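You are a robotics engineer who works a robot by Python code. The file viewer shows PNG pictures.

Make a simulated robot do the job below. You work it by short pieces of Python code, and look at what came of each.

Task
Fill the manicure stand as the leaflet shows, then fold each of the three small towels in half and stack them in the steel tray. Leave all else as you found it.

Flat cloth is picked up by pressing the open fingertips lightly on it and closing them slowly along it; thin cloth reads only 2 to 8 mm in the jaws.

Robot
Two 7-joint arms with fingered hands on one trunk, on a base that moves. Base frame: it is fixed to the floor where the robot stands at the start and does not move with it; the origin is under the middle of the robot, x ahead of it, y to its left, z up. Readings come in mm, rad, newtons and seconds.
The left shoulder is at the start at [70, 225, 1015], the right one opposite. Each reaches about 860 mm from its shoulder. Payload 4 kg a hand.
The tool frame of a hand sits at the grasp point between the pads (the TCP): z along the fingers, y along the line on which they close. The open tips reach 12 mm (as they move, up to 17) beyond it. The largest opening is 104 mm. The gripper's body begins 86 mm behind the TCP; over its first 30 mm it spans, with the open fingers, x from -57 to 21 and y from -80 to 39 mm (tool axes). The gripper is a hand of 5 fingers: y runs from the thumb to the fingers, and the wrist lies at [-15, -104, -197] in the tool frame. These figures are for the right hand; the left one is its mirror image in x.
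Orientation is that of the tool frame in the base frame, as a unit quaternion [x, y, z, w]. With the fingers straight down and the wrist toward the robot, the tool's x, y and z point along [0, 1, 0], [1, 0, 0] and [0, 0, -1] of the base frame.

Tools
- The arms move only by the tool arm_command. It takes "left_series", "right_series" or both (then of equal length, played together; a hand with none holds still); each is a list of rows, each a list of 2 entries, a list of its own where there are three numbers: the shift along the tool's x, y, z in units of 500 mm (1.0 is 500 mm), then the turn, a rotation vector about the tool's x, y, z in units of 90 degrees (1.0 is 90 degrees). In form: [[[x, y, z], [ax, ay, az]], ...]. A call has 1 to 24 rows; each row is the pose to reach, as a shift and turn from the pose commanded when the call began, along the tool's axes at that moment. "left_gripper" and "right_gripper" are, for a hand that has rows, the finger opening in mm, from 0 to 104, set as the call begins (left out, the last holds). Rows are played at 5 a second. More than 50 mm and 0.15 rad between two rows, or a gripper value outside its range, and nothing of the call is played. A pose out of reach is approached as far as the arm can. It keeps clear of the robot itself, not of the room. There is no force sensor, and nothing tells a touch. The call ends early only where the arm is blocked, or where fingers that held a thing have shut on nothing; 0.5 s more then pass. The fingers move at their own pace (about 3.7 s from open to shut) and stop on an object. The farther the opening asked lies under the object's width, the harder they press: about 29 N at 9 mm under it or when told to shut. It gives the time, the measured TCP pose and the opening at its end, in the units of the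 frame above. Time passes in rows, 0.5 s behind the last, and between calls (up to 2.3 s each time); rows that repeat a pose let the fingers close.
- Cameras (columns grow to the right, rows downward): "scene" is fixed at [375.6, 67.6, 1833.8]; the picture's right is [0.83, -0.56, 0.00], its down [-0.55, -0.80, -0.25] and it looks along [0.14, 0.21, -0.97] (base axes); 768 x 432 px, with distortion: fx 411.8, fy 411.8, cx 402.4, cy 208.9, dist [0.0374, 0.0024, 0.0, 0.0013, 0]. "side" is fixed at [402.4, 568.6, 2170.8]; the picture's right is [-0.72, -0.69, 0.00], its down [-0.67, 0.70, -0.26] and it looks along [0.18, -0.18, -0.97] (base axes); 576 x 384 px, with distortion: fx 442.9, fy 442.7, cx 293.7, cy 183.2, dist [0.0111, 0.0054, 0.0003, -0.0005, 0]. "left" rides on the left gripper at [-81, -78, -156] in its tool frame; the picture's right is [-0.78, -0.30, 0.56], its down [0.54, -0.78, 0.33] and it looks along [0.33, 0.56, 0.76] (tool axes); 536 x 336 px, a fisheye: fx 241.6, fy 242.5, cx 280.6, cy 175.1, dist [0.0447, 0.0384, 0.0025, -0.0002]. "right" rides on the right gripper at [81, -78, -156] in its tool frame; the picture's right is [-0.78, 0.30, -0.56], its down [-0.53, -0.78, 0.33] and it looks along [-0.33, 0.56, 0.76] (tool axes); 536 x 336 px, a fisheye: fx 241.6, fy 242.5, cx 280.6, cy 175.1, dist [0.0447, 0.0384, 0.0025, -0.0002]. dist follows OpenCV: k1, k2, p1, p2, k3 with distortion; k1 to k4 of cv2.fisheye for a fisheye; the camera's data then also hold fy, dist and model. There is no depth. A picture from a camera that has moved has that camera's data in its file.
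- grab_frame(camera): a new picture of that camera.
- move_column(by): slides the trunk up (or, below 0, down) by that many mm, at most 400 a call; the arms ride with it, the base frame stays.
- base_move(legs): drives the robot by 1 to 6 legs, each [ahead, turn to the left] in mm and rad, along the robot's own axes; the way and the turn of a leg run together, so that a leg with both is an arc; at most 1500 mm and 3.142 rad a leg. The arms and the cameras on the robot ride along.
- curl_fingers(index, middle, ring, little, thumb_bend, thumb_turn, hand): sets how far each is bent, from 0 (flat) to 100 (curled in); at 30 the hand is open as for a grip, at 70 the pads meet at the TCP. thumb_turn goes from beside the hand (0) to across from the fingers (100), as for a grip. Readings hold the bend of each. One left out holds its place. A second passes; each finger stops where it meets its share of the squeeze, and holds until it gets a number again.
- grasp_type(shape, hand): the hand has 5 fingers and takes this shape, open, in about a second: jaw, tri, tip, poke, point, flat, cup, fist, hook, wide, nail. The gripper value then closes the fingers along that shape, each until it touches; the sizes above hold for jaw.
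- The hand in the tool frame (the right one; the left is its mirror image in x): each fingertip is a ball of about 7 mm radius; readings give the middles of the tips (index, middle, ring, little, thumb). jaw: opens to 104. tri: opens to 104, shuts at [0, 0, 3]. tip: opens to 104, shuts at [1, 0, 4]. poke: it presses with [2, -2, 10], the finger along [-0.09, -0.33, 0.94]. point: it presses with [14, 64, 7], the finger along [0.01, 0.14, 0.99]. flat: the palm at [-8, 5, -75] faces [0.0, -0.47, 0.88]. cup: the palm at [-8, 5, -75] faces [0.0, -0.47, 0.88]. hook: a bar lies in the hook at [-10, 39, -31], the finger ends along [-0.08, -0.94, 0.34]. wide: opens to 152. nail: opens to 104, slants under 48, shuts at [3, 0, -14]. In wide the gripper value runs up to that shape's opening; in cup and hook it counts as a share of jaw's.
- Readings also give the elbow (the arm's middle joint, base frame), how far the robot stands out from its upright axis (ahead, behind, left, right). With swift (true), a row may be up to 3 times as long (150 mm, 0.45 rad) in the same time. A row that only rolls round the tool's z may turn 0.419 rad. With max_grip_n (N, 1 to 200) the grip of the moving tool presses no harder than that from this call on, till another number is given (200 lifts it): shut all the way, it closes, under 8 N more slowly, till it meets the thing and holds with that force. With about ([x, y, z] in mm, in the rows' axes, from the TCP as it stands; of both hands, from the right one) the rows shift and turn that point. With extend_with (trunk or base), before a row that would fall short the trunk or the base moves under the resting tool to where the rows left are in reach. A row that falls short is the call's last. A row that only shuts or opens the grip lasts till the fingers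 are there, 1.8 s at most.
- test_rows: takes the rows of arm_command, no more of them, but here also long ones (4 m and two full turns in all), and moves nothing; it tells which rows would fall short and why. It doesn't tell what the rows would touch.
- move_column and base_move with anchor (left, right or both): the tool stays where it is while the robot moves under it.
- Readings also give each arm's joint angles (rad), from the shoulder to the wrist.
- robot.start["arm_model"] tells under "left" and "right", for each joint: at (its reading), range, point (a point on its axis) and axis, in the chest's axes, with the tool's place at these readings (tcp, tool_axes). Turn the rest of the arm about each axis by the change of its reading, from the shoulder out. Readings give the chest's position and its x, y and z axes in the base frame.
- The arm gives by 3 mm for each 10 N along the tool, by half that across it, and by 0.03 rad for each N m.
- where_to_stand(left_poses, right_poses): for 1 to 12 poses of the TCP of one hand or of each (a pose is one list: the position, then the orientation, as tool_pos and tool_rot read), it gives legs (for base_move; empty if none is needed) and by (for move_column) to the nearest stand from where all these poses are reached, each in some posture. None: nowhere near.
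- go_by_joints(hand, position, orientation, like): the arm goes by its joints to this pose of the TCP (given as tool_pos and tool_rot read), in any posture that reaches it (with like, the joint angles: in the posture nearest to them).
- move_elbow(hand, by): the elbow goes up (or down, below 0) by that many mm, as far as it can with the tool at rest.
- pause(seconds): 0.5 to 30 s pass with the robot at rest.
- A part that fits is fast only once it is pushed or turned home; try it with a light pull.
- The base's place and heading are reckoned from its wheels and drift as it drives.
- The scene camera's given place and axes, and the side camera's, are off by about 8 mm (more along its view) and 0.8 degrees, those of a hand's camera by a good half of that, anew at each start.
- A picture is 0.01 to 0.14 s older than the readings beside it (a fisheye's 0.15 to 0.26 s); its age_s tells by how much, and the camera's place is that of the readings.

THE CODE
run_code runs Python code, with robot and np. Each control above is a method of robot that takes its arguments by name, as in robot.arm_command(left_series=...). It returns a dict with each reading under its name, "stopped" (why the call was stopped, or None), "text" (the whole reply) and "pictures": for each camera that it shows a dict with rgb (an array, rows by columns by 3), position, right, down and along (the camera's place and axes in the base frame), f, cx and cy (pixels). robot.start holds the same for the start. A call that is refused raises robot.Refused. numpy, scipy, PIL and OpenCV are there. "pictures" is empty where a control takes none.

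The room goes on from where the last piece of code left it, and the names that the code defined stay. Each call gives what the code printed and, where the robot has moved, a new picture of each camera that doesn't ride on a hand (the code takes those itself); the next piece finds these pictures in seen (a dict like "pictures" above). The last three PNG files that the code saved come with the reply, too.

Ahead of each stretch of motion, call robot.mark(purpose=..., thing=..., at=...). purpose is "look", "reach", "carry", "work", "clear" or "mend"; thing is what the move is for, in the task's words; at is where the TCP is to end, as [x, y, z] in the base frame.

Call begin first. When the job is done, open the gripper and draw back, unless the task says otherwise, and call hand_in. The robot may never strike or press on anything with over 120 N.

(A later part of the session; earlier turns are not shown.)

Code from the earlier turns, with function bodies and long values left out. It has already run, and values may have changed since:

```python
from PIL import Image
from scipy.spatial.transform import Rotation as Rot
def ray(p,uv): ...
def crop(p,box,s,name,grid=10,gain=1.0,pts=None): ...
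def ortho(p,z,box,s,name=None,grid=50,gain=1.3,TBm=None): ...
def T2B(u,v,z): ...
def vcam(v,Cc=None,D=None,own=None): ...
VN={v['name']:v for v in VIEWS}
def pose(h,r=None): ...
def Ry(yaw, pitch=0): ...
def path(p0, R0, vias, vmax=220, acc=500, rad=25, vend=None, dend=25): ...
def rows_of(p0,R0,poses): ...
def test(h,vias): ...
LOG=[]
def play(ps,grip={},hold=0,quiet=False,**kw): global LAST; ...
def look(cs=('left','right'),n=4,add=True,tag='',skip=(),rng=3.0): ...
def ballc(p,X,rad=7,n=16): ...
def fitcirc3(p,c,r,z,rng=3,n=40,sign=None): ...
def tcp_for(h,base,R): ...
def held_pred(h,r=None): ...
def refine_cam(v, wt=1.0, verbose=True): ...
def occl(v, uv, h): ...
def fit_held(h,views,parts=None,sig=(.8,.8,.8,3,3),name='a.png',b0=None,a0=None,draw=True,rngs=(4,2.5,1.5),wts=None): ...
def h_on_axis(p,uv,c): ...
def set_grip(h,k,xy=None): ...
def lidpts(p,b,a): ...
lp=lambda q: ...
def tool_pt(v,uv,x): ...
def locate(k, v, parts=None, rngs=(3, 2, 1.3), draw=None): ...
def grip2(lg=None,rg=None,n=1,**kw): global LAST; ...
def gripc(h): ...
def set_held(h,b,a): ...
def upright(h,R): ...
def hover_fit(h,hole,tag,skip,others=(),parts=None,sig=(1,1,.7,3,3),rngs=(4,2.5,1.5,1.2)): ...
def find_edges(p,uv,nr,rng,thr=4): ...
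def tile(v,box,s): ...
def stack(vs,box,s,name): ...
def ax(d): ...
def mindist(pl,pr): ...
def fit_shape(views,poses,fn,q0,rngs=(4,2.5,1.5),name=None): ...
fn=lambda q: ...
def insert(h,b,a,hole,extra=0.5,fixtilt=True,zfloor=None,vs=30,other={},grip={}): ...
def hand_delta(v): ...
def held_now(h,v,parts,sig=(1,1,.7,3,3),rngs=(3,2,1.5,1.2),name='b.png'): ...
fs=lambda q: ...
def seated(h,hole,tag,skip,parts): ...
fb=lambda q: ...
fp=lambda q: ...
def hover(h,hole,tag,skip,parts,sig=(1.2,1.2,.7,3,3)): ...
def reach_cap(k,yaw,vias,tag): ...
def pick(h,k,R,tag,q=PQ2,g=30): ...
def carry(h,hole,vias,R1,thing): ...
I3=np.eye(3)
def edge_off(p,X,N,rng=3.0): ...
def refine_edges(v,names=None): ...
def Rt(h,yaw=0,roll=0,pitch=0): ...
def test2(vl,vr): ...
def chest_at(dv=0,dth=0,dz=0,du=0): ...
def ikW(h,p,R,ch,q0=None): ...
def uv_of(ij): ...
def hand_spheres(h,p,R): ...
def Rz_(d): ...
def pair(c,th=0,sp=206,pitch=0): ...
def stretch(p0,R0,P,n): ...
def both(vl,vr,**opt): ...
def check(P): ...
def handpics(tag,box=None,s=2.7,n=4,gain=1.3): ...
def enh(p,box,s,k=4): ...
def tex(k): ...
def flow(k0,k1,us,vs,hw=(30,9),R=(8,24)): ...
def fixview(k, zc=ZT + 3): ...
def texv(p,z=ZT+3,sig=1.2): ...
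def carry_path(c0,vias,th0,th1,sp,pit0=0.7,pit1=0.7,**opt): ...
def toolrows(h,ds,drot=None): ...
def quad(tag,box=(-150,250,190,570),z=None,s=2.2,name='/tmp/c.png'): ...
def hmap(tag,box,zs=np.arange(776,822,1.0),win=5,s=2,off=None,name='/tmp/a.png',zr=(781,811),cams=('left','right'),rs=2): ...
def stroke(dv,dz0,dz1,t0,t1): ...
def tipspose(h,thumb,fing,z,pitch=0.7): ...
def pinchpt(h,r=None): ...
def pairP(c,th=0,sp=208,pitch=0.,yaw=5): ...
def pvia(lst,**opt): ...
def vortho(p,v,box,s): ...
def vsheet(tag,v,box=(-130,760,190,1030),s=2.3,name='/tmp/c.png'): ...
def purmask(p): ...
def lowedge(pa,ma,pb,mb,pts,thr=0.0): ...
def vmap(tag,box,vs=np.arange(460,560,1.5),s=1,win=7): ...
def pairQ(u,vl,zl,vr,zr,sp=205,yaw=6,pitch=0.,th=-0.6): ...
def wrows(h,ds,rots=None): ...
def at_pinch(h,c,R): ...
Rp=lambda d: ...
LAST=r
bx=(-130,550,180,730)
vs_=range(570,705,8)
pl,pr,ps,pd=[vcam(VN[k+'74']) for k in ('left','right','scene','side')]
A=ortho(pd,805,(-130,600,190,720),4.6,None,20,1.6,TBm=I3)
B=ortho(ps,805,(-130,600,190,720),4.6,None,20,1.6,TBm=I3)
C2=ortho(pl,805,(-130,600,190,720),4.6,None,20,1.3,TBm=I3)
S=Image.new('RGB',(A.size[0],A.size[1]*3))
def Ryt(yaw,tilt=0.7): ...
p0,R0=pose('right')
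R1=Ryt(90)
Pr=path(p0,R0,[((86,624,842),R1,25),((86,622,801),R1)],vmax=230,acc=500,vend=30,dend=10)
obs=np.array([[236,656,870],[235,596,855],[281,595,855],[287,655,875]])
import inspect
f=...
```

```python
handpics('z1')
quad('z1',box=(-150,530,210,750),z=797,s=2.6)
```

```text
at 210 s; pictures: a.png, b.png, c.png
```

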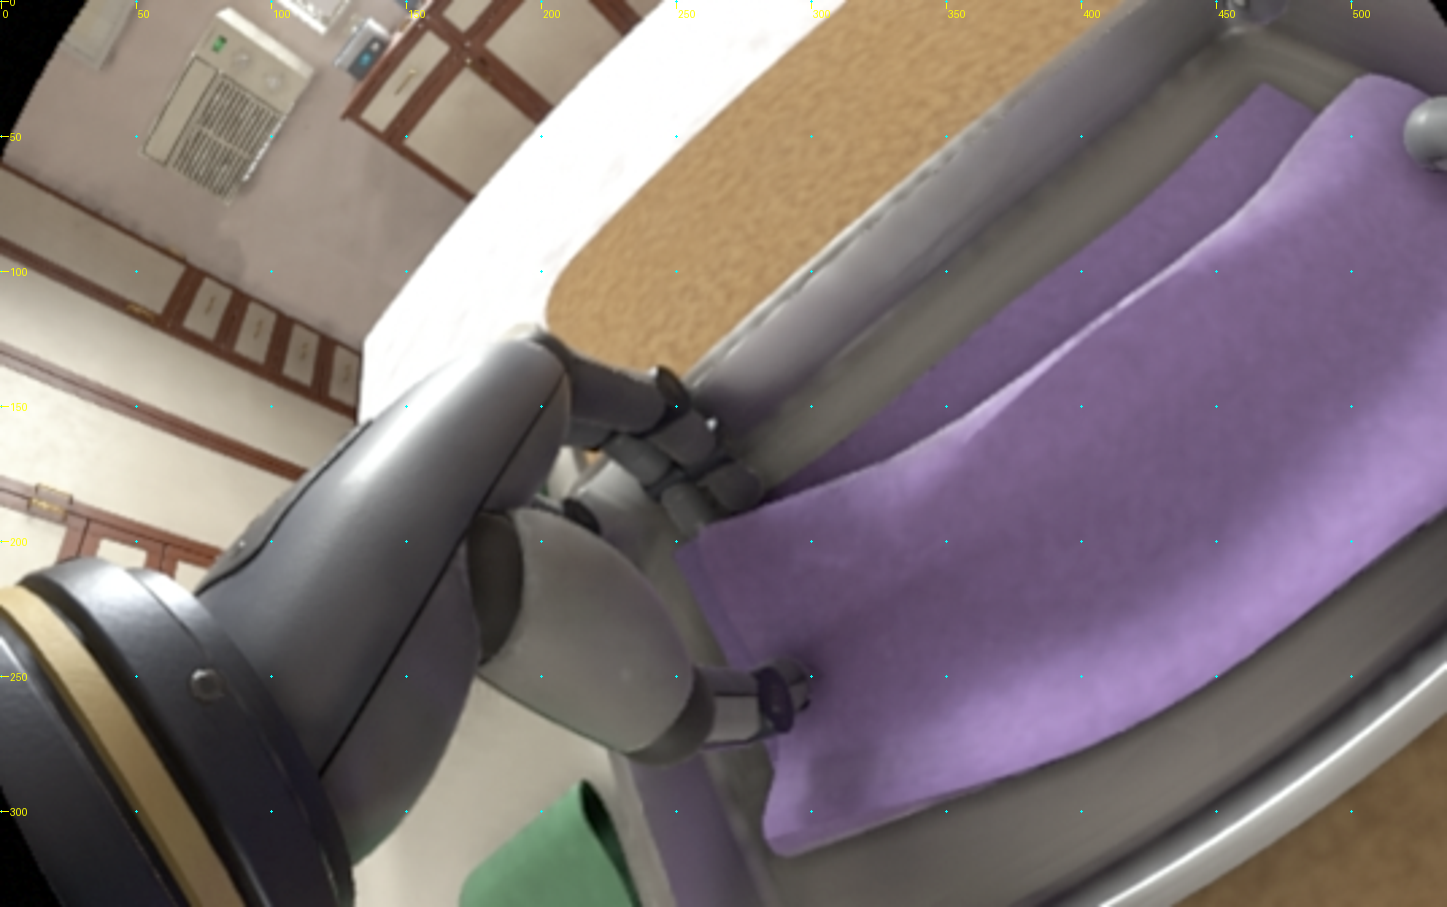

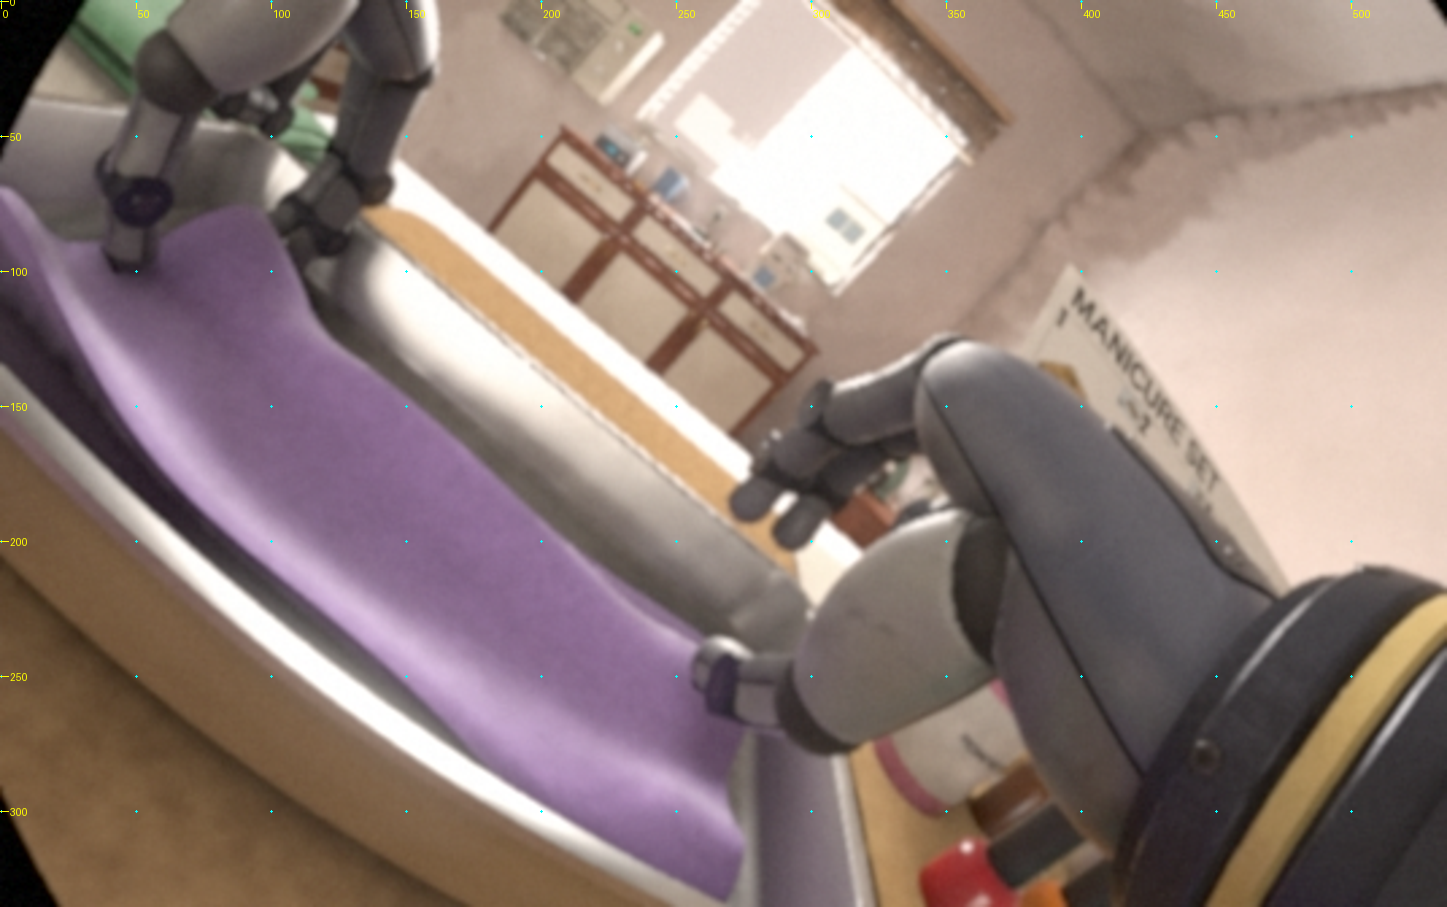

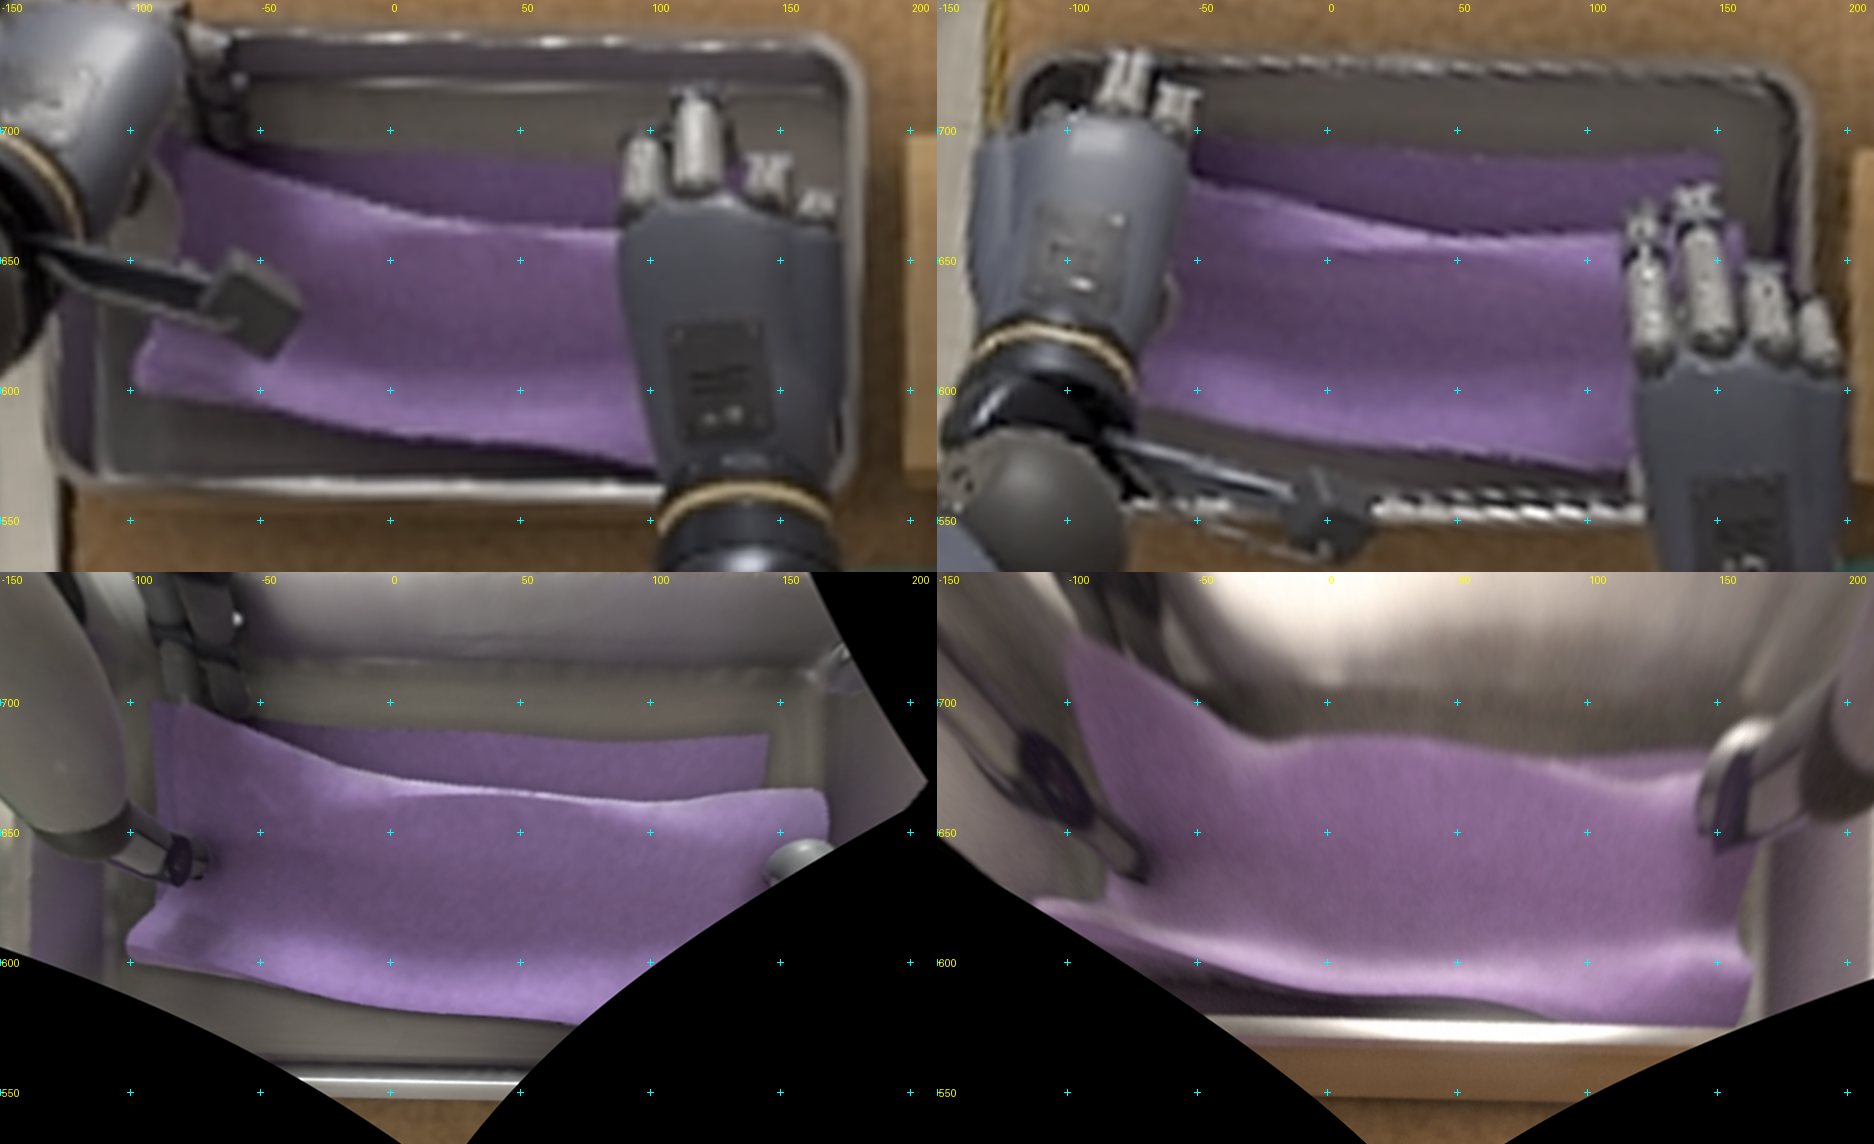

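```python
p0,R0=pose('right')
R1=Ryt(24,0.7)
P={'right':path(p0,R0,[((112,622,826),Ry(20,10),20),((103,619,812),R1,8),((103,619,801.2),R1)],vmax=200,vend=40,dend=10)}
P['left']=[pose('left')]*len(P['right'])
check(P)
print(mindist([pose('left')],[(np.array([103,595,801.]),R1),(np.array([95,650,801.]),R1)]))
print(test('right',[((103,619,801.2),R1),((103,595,801.2),R1),((95,650,801.2),R1)]))
for p,R in P['right']:
    S,r=hand_spheres('right',p,R); print(p, (S[:,2]-r).round(0)[[0,3,4,5,6,7]], S[[0,3,4,5,6,7],1].round(0))
```

```text
n 9 gap [89, 86, 83, 79, 75, 67, 57, 53, 52]
right max step 8.7 0.118
left max step 0.0 0.0
['every row is in reach']
[71 26]
every row is in reach
right fingertips at the last pose, as now bent (base frame): [[451.0, 500.0, 797.0], [469.0, 496.0, 797.0], [478.0, 461.0, 856.0], [488.0, 458.0, 863.0], [450.0, 448.0, 798.0]]
[128.1 643.9 838.5] [896. 882. 875. 870. 877. 846.] [471. 446. 515. 575. 623. 586.]
[125.2 639.9 836.2] [908. 896. 883. 873. 876. 849.] [471. 452. 519. 578. 626. 585.]
[121.5 634.9 833.4] [922. 913. 893. 876. 874. 852.] [473. 462. 525. 583. 630. 585.]
[117.7 629.8 830.5] [935. 928. 901. 879. 871. 854.] [478. 475. 534. 588. 634. 585.]
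[114.  624.7 827.6] [948. 941. 908. 880. 868. 856.] [484. 490. 543. 594. 638. 586.]
[109.3 621.1 821.7] [955. 949. 911. 877. 860. 854.] [494. 507. 555. 602. 642. 588.]
[104.6 619.5 814.5] [956. 952. 910. 872. 852. 849.] [503. 522. 565. 609. 647. 592.]
[103.1 619.  808.1] [952. 949. 905. 866. 844. 844.] [506. 528. 568. 611. 648. 593.]
[103.  619.  801.2] [945. 942. 898. 859. 838. 837.] [506. 528. 569. 612. 648. 593.]
at 210 s; pictures: scene, side
```

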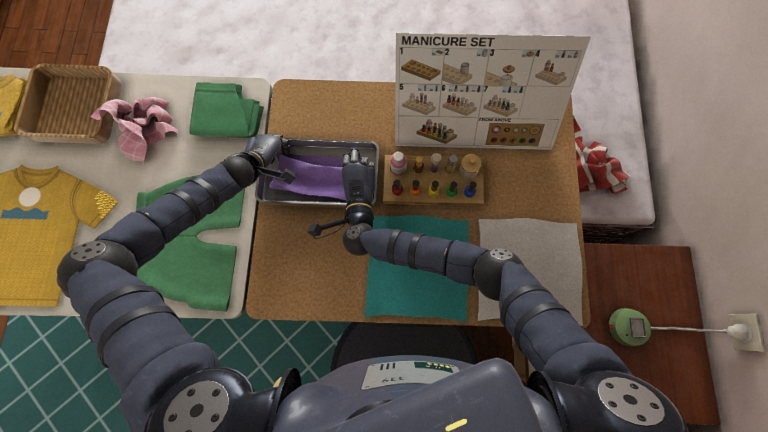

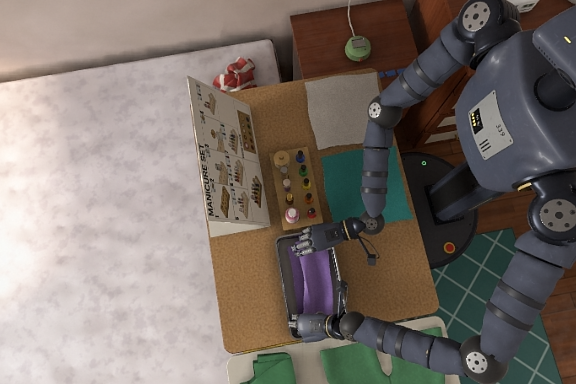

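```python
def thumb_pose(h,c,R):
    t=np.array(LAST[h+'_fingertips'][4]); return np.array(c,float)-R@t,R
p0,R0=pose('right')
R1=Ry(6.5,31)
A=thumb_pose('right',(108,621,808),R1); B=thumb_pose('right',(108,621,798.0),R1)
Pa=path(p0,R0,[(A[0],R1,8),(B[0],R1)],vmax=160,vend=35,dend=9)
Pb=[(B[0]+[0,-d,0],R1) for d in (0,3,8,14,20,24)]
P={'right':Pa+Pb}; P['left']=[pose('left')]*len(P['right'])
check(P)
S,r=hand_spheres('right',*Pb[-1]); print((S[:,2]-r).round(0),S[:,1].round(0))
robot.mark(purpose='mend',thing='tucked-under edge of the purple towel',at=T2B(*Pb[-1][0]).tolist())
play({'right':P['right']})
handpics('z2')
quad('z2',box=(-150,530,210,750),z=797,s=2.6)
```

```text
n 11 gap [87, 81, 76, 77, 79, 79, 81, 86, 89, 90, 90]
right max step 11.8 0.06
left max step 0.0 0.0
['every row is in reach']
[892. 902. 899. 874. 861. 850. 853. 827. 832. 792.] [453. 453. 453. 430. 497. 556. 604. 563. 623. 618.]
rows 11 t 212.9 stopped None chest [ 270.2   86.6 1304.7]
right [106.5 617.8 814.6] err [ 0.8 -0.   0.6] rot err deg [0.08, -0.14, 0.11] w 35.0 tips [[8.8, 25.7, 3.6], [-9.0, 25.6, 4.4], [0.9, -23.6, 3.6]] q [0.62, -0.16, -1.55, 1.0, -0.64, -1.12, 1.75]
["right joints allow a turn about the tool's z of: [0.0, -1.92]"]
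at 213 s; pictures: scene, side, a.png, b.png, c.png
```

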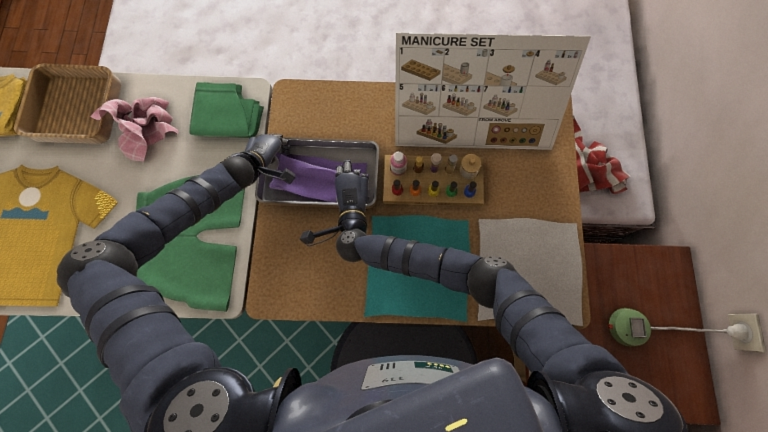

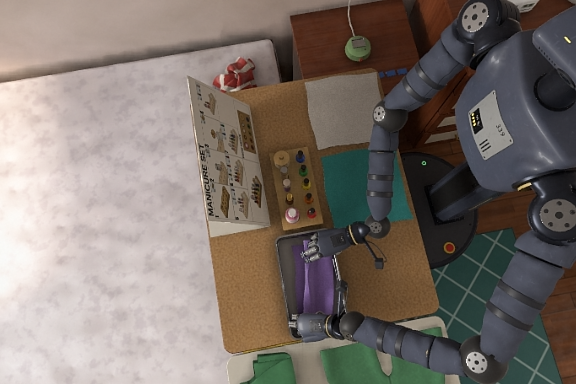

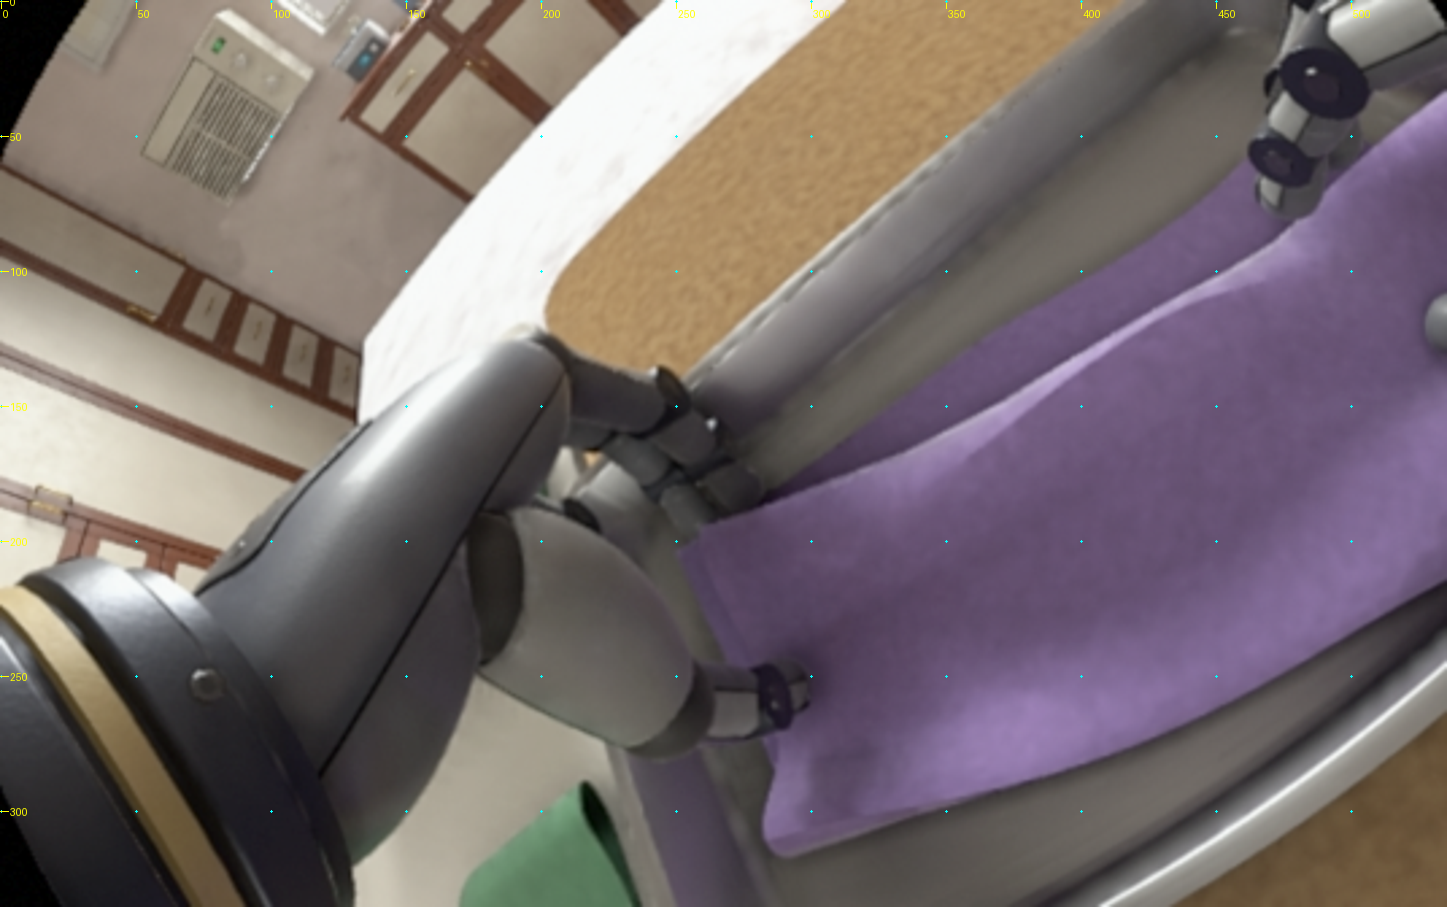

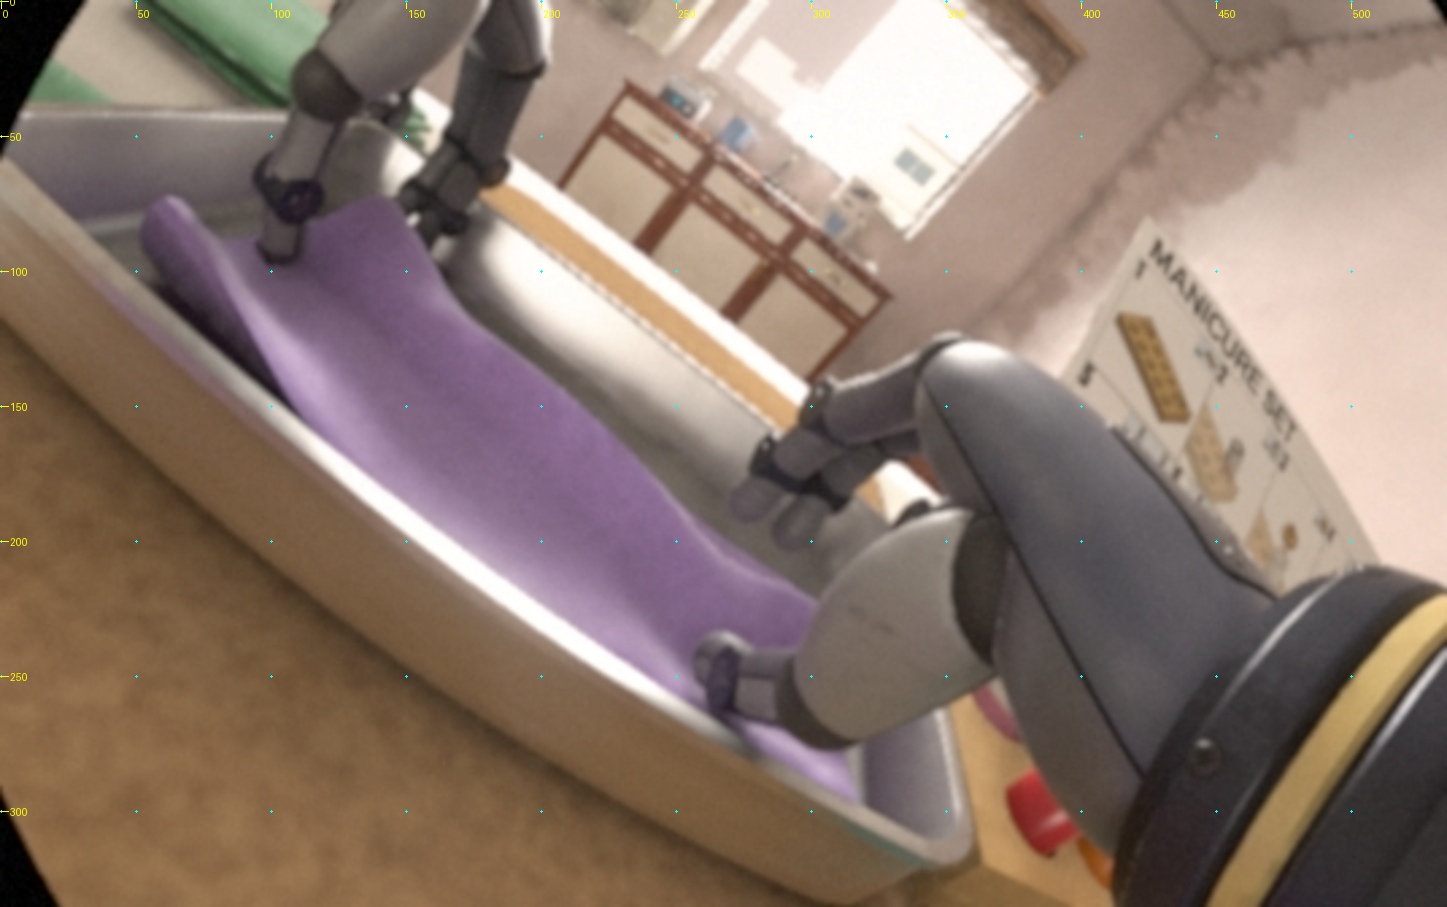

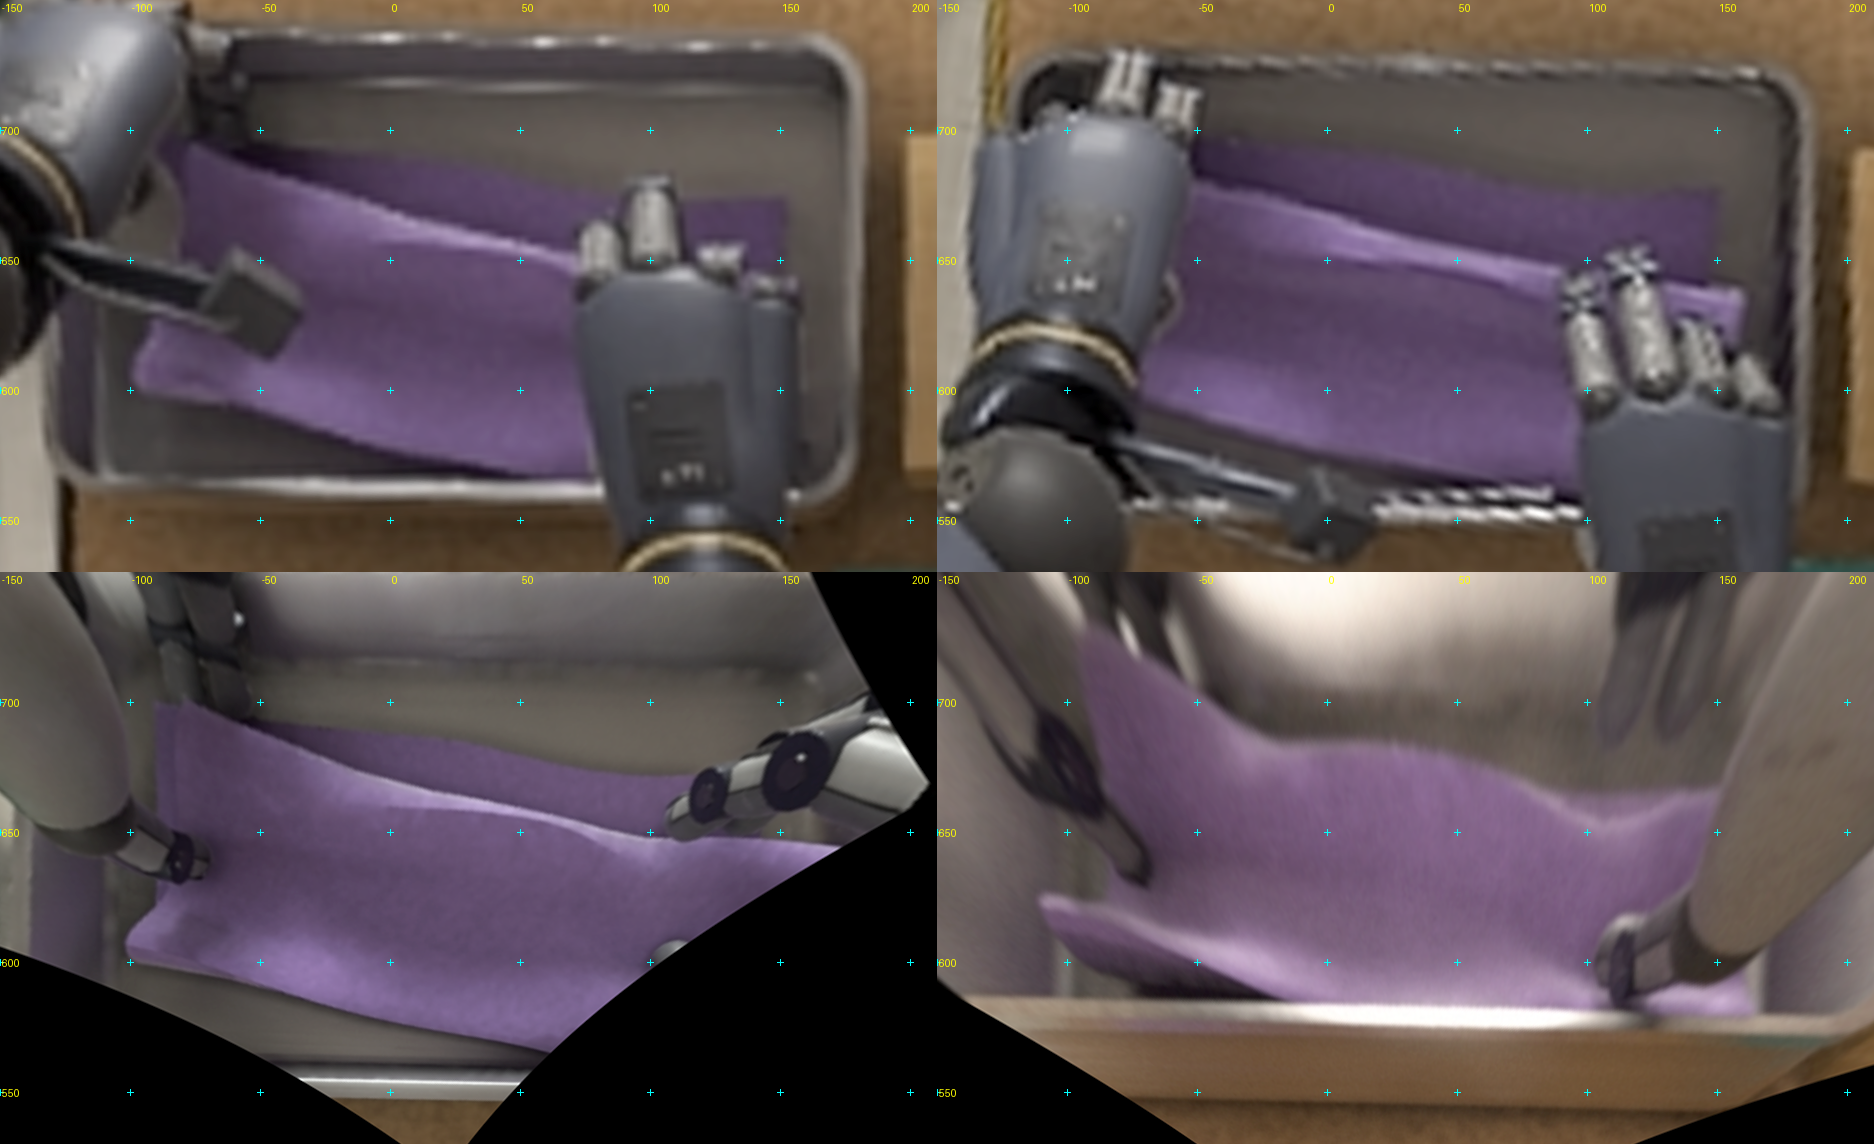

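```python
for ps,r in LOG[-14:]:
    print('t',r['time'],{h:(r[h+'_width']) for h in ('left','right')})
    for h in ps:
        x=ps[h]; idx=sorted(set([0,len(x)//3,2*len(x)//3,len(x)-1]))
        print('   ',h,[ (x[i][0].round(0).tolist(), int(round(np.degrees(np.arctan2(x[i][1][1,2],-x[i][1][2,2]))))) for i in idx])
im=ortho(vcam(VN['sidez2']),797,(-20,590,190,700),7,'/tmp/a.png',50,1.3,TBm=I3)
im=ortho(vcam(VN['scenez2']),797,(-20,590,190,700),7,'/tmp/b.png',50,1.3,TBm=I3)
crop(vcam(VN['leftz2']),(330,0,536,200),7,'/tmp/c.png',grid=50,gain=1.3)
```

```text
t 148.3 {'left': 0.0, 'right': 4.7}
    left [([-84.0, 409.0, 795.0], 0), ([-84.0, 409.0, 797.0], 0), ([-84.0, 409.0, 815.0], 0), ([-84.0, 409.0, 835.0], 0)]
    right [([121.0, 402.0, 795.0], 1), ([121.0, 402.0, 797.0], 1), ([121.0, 402.0, 815.0], 1), ([121.0, 402.0, 835.0], 1)]
t 152.4 {'left': 91.1, 'right': 90.2}
    left [([-84.0, 410.0, 831.0], 0), ([-84.0, 408.0, 821.0], 1), ([-85.0, 406.0, 810.0], 1), ([-85.0, 406.0, 793.0], 1)]
    right [([122.0, 403.0, 830.0], 1), ([120.0, 402.0, 820.0], 1), ([118.0, 401.0, 810.0], 1), ([118.0, 401.0, 793.0], 1)]
t 160.6 {'left': 2.2, 'right': 3.1}
    left [([-84.0, 407.0, 796.0], 1), ([-84.0, 407.0, 799.0], 1), ([-84.0, 413.0, 880.0], 1), ([-83.0, 452.0, 925.0], 1)]
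    right [([117.0, 401.0, 796.0], 1), ([117.0, 401.0, 799.0], 1), ([118.0, 409.0, 880.0], 1), ([119.0, 448.0, 925.0], 1)]
t 164.5 {'left': 2.8, 'right': 2.8}
    left [([-83.0, 451.0, 916.0], 1), ([-83.0, 433.0, 866.0], 1), ([-84.0, 377.0, 810.0], 1), ([-84.0, 364.0, 794.0], 1)]
    right [([119.0, 448.0, 916.0], 1), ([119.0, 430.0, 866.0], 1), ([118.0, 374.0, 810.0], 1), ([118.0, 360.0, 794.0], 1)]
t 172.4 {'left': 62.6, 'right': 65.1}
    left [([-84.0, 429.0, 800.0], 1), ([-87.0, 442.0, 821.0], 0), ([-91.0, 454.0, 802.0], -1), ([-91.0, 454.0, 794.0], -1)]
    right [([119.0, 408.0, 801.0], 1), ([116.0, 426.0, 821.0], 0), ([112.0, 444.0, 804.0], -1), ([112.0, 444.0, 794.0], -1)]
t 173.9 {'left': 66.0, 'right': 64.5}
    left [([-91.0, 456.0, 804.0], -1), ([-91.0, 456.0, 820.0], -1), ([-91.0, 456.0, 834.0], -1), ([-91.0, 456.0, 840.0], -1)]
    right [([112.0, 444.0, 804.0], -1), ([112.0, 444.0, 820.0], -1), ([112.0, 444.0, 834.0], -1), ([112.0, 444.0, 840.0], -1)]
t 175.6 {'left': 49.3, 'right': 49.3}
    left [([-92.0, 457.0, 831.0], -1), ([-92.0, 460.0, 809.0], -1), ([-92.0, 460.0, 797.0], -1), ([-92.0, 460.0, 793.0], -1)]
    right [([112.0, 446.0, 831.0], -1), ([112.0, 447.0, 809.0], -1), ([112.0, 448.0, 797.0], -1), ([112.0, 448.0, 793.0], -1)]
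t 183.2 {'left': 1.6, 'right': 1.6}
    left [([-89.0, 472.0, 798.0], 0), ([-87.0, 474.0, 859.0], 0), ([-78.0, 494.0, 954.0], 0), ([-72.0, 525.0, 1008.0], 0)]
    right [([109.0, 460.0, 799.0], 0), ([112.0, 463.0, 862.0], 0), ([126.0, 486.0, 953.0], 0), ([133.0, 520.0, 1008.0], 0)]
t 189.0 {'left': 1.6, 'right': 1.6}
    left [([-71.0, 530.0, 1009.0], 0), ([-72.0, 603.0, 1027.0], 0), ([-73.0, 694.0, 1019.0], 0), ([-73.0, 715.0, 998.0], 0)]
    right [([132.0, 526.0, 1008.0], 0), ([128.0, 602.0, 1015.0], 0), ([127.0, 697.0, 1003.0], 0), ([127.0, 722.0, 982.0], 0)]
t 194.5 {'left': 1.6, 'right': 1.6}
    left [([-73.0, 714.0, 992.0], 0), ([-71.0, 671.0, 941.0], 0), ([-70.0, 615.0, 887.0], 0), ([-70.0, 589.0, 866.0], 0)]
    right [([128.0, 720.0, 978.0], 0), ([128.0, 672.0, 925.0], 0), ([129.0, 613.0, 869.0], 0), ([129.0, 584.0, 846.0], 0)]
t 196.7 {'left': 1.9, 'right': 1.9}
    left [([-70.0, 595.0, 865.0], 0), ([-70.0, 640.0, 848.0], 0), ([-70.0, 663.0, 809.0], 0), ([-70.0, 664.0, 799.0], 1)]
    right [([130.0, 588.0, 844.0], 0), ([129.0, 617.0, 829.0], 0), ([129.0, 628.0, 806.0], 0), ([129.0, 629.0, 799.0], 1)]
t 205.1 {'left': 45.9, 'right': 0.0}
    right [([132.0, 626.0, 809.0], 3), ([131.0, 635.0, 833.0], 6), ([130.0, 652.0, 836.0], 12), ([130.0, 659.0, 837.0], 15)]
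t 207.5 {'left': 45.6, 'right': 0.0}
    right [([130.0, 656.0, 837.0], 16), ([130.0, 619.0, 848.0], 24), ([130.0, 614.0, 846.0], 31), ([130.0, 633.0, 837.0], 38)]
t 212.9 {'left': 45.0, 'right': 35.0}
    right [([125.0, 645.0, 837.0], 37), ([106.0, 642.0, 819.0], 31), ([106.0, 634.0, 814.0], 31), ([106.0, 618.0, 814.0], 31)]
at 213 s; pictures: a.png, b.png, c.png
```

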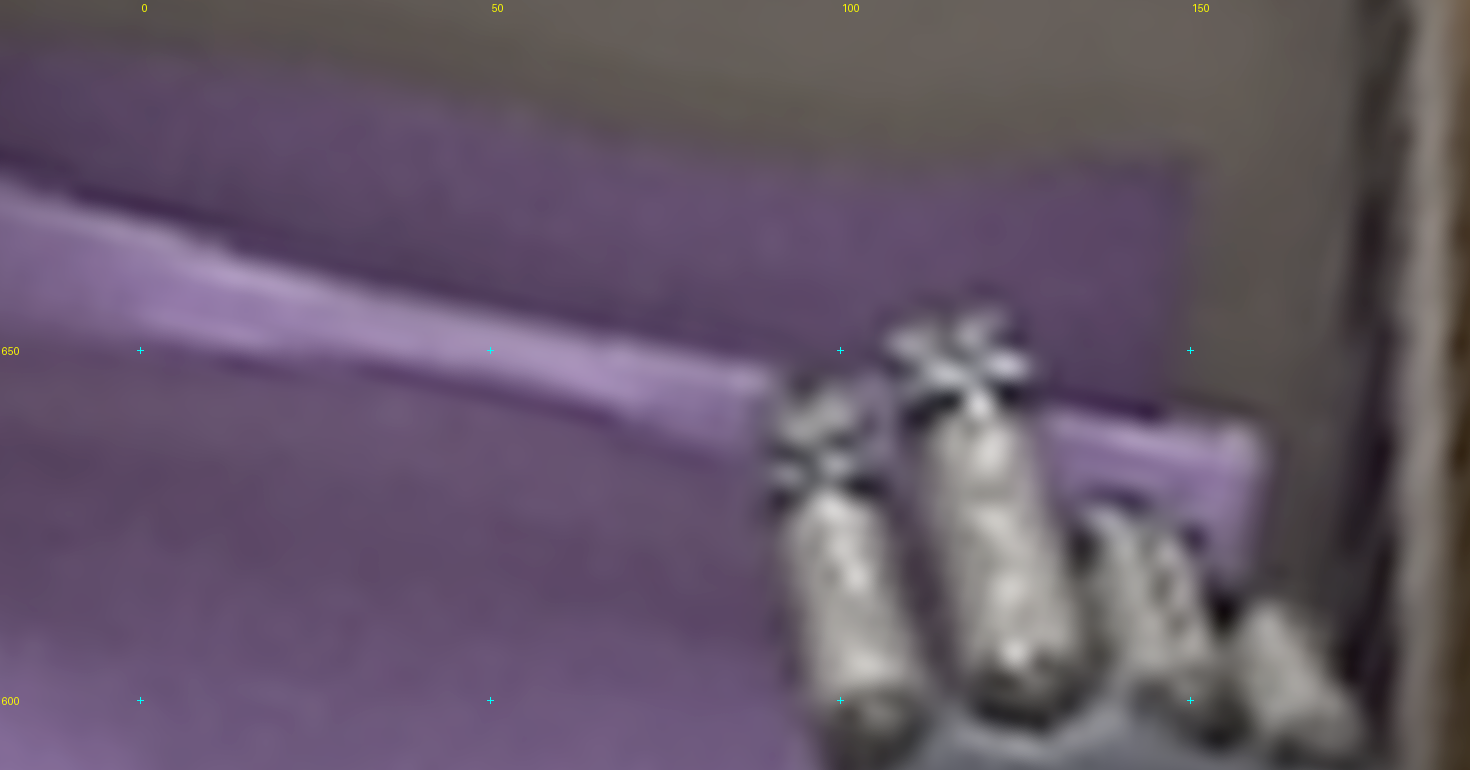

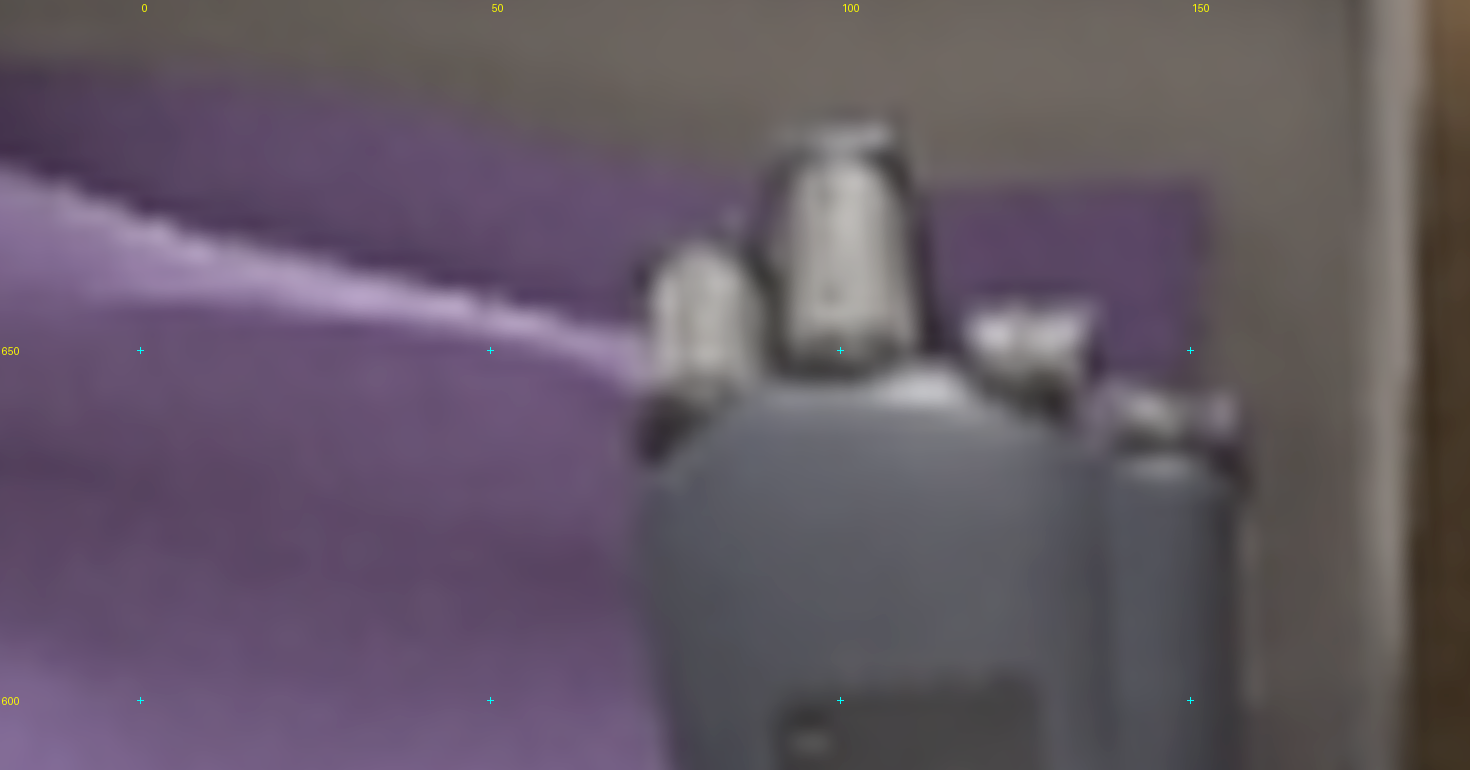

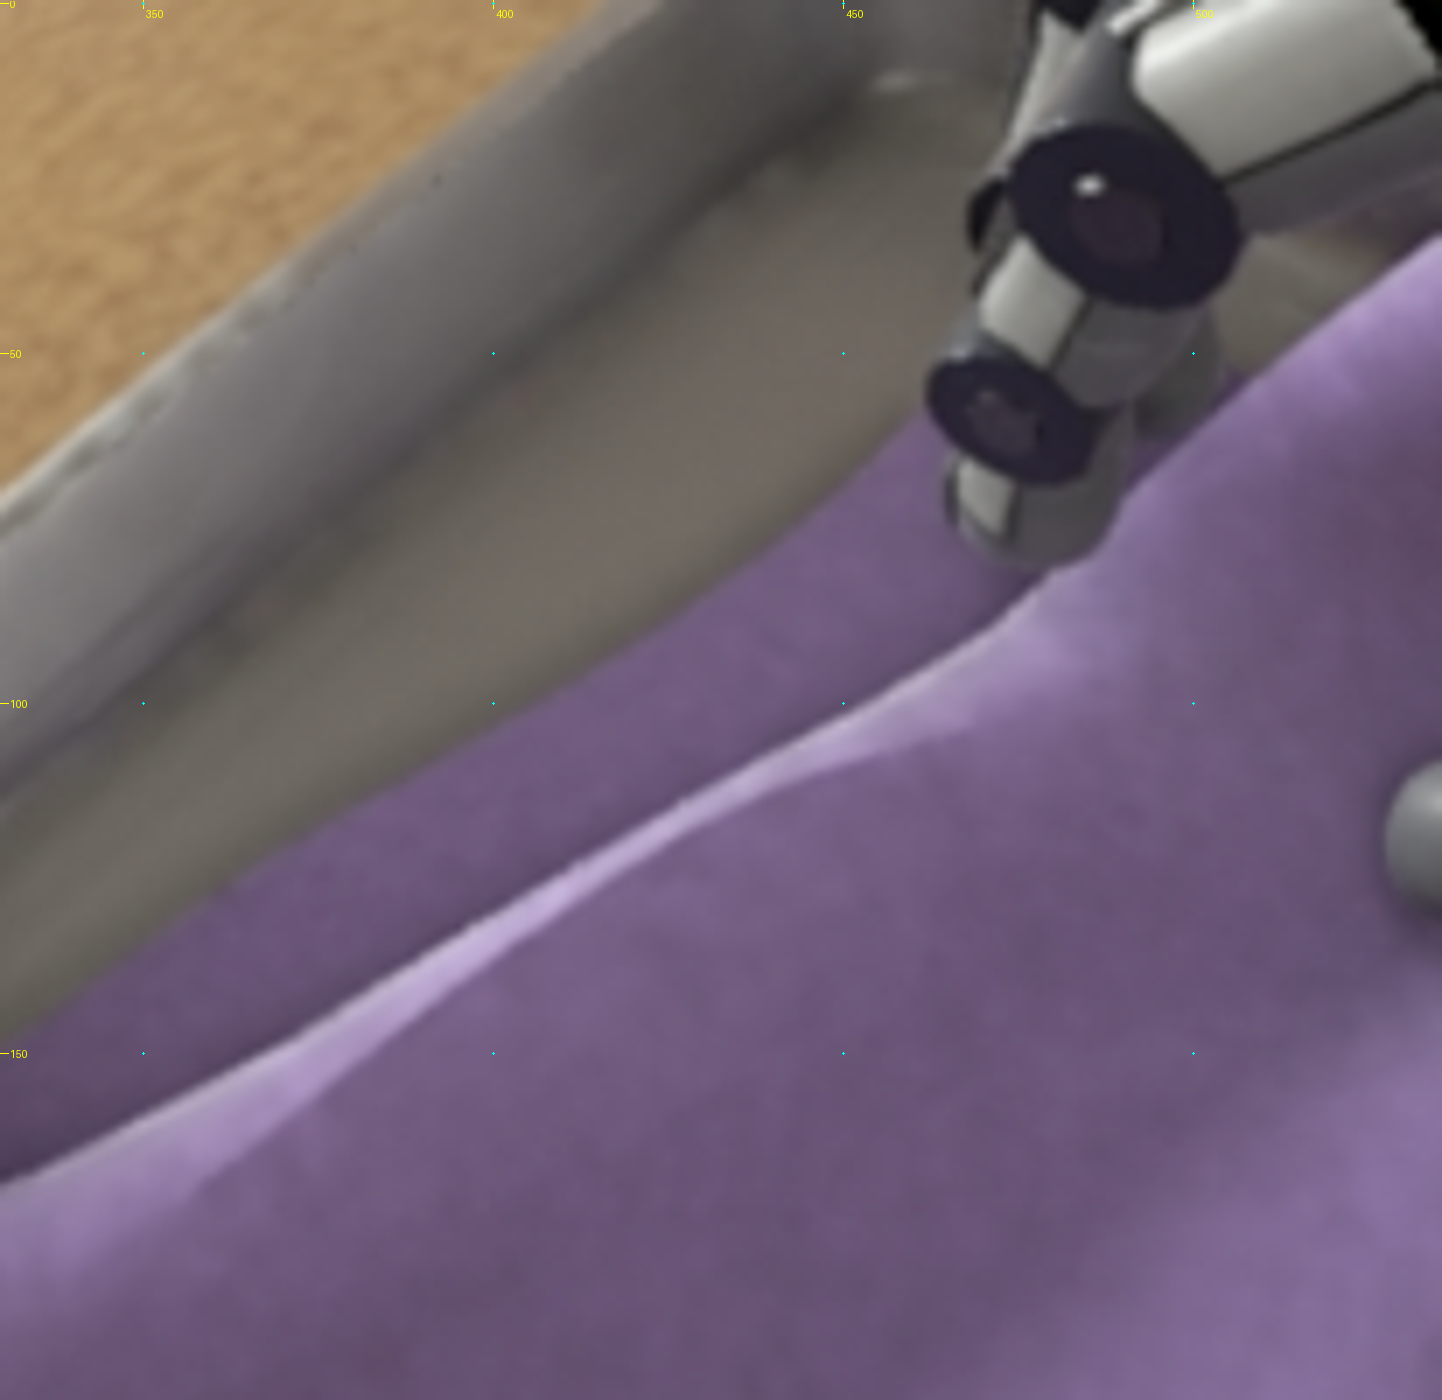

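```python
handpics('z2',n=12)
f,H,c1=hmap('z2',(-110,560,120,710),zs=np.arange(776,830,1.0),win=3.5,s=2,zr=(783,823),rs=3)
for u in (-60,-30,0,30,60,80):
    print(u,[ (v,round(f(u,v))) if np.isfinite(f(u,v)) else (v,None) for v in range(590,690,8)])
for k in ('left','right','side','scene'):
    print(k,vcam(VN[k+'z2'])['position'])
crop(vcam(VN['rightz2']),(30,50,330,290),5,'/tmp/b.png',grid=50,gain=1.2)
```

```text
-60 [(590, 785), (598, 810), (606, None), (614, None), (622, None), (630, None), (638, None), (646, 793), (654, None), (662, None), (670, None), (678, 805), (686, None)]
-30 [(590, 804), (598, 799), (606, 796), (614, 795), (622, None), (630, 795), (638, 797), (646, None), (654, None), (662, 807), (670, 806), (678, 806), (686, None)]
0 [(590, 792), (598, None), (606, 795), (614, 795), (622, 795), (630, 795), (638, 796), (646, 825), (654, 810), (662, 808), (670, None), (678, None), (686, 806)]
30 [(590, None), (598, None), (606, 794), (614, 794), (622, 795), (630, None), (638, 777), (646, 826), (654, 812), (662, None), (670, 815), (678, 816), (686, 797)]
60 [(590, None), (598, None), (606, 780), (614, None), (622, 796), (630, 820), (638, 819), (646, 811), (654, 811), (662, 827), (670, 826), (678, 797), (686, 817)]
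80 [(590, 800), (598, 804), (606, 779), (614, None), (622, None), (630, None), (638, 809), (646, 809), (654, 821), (662, 827), (670, 793), (678, 795), (686, 795)]
left [ -3.4 578.3 950.5]
right [ 45.2 462.9 908.3]
side [  -8.9  699.5 2175.1]
scene [ 252.9  273.3 1818.3]
at 213 s; pictures: a.png, b.png
```

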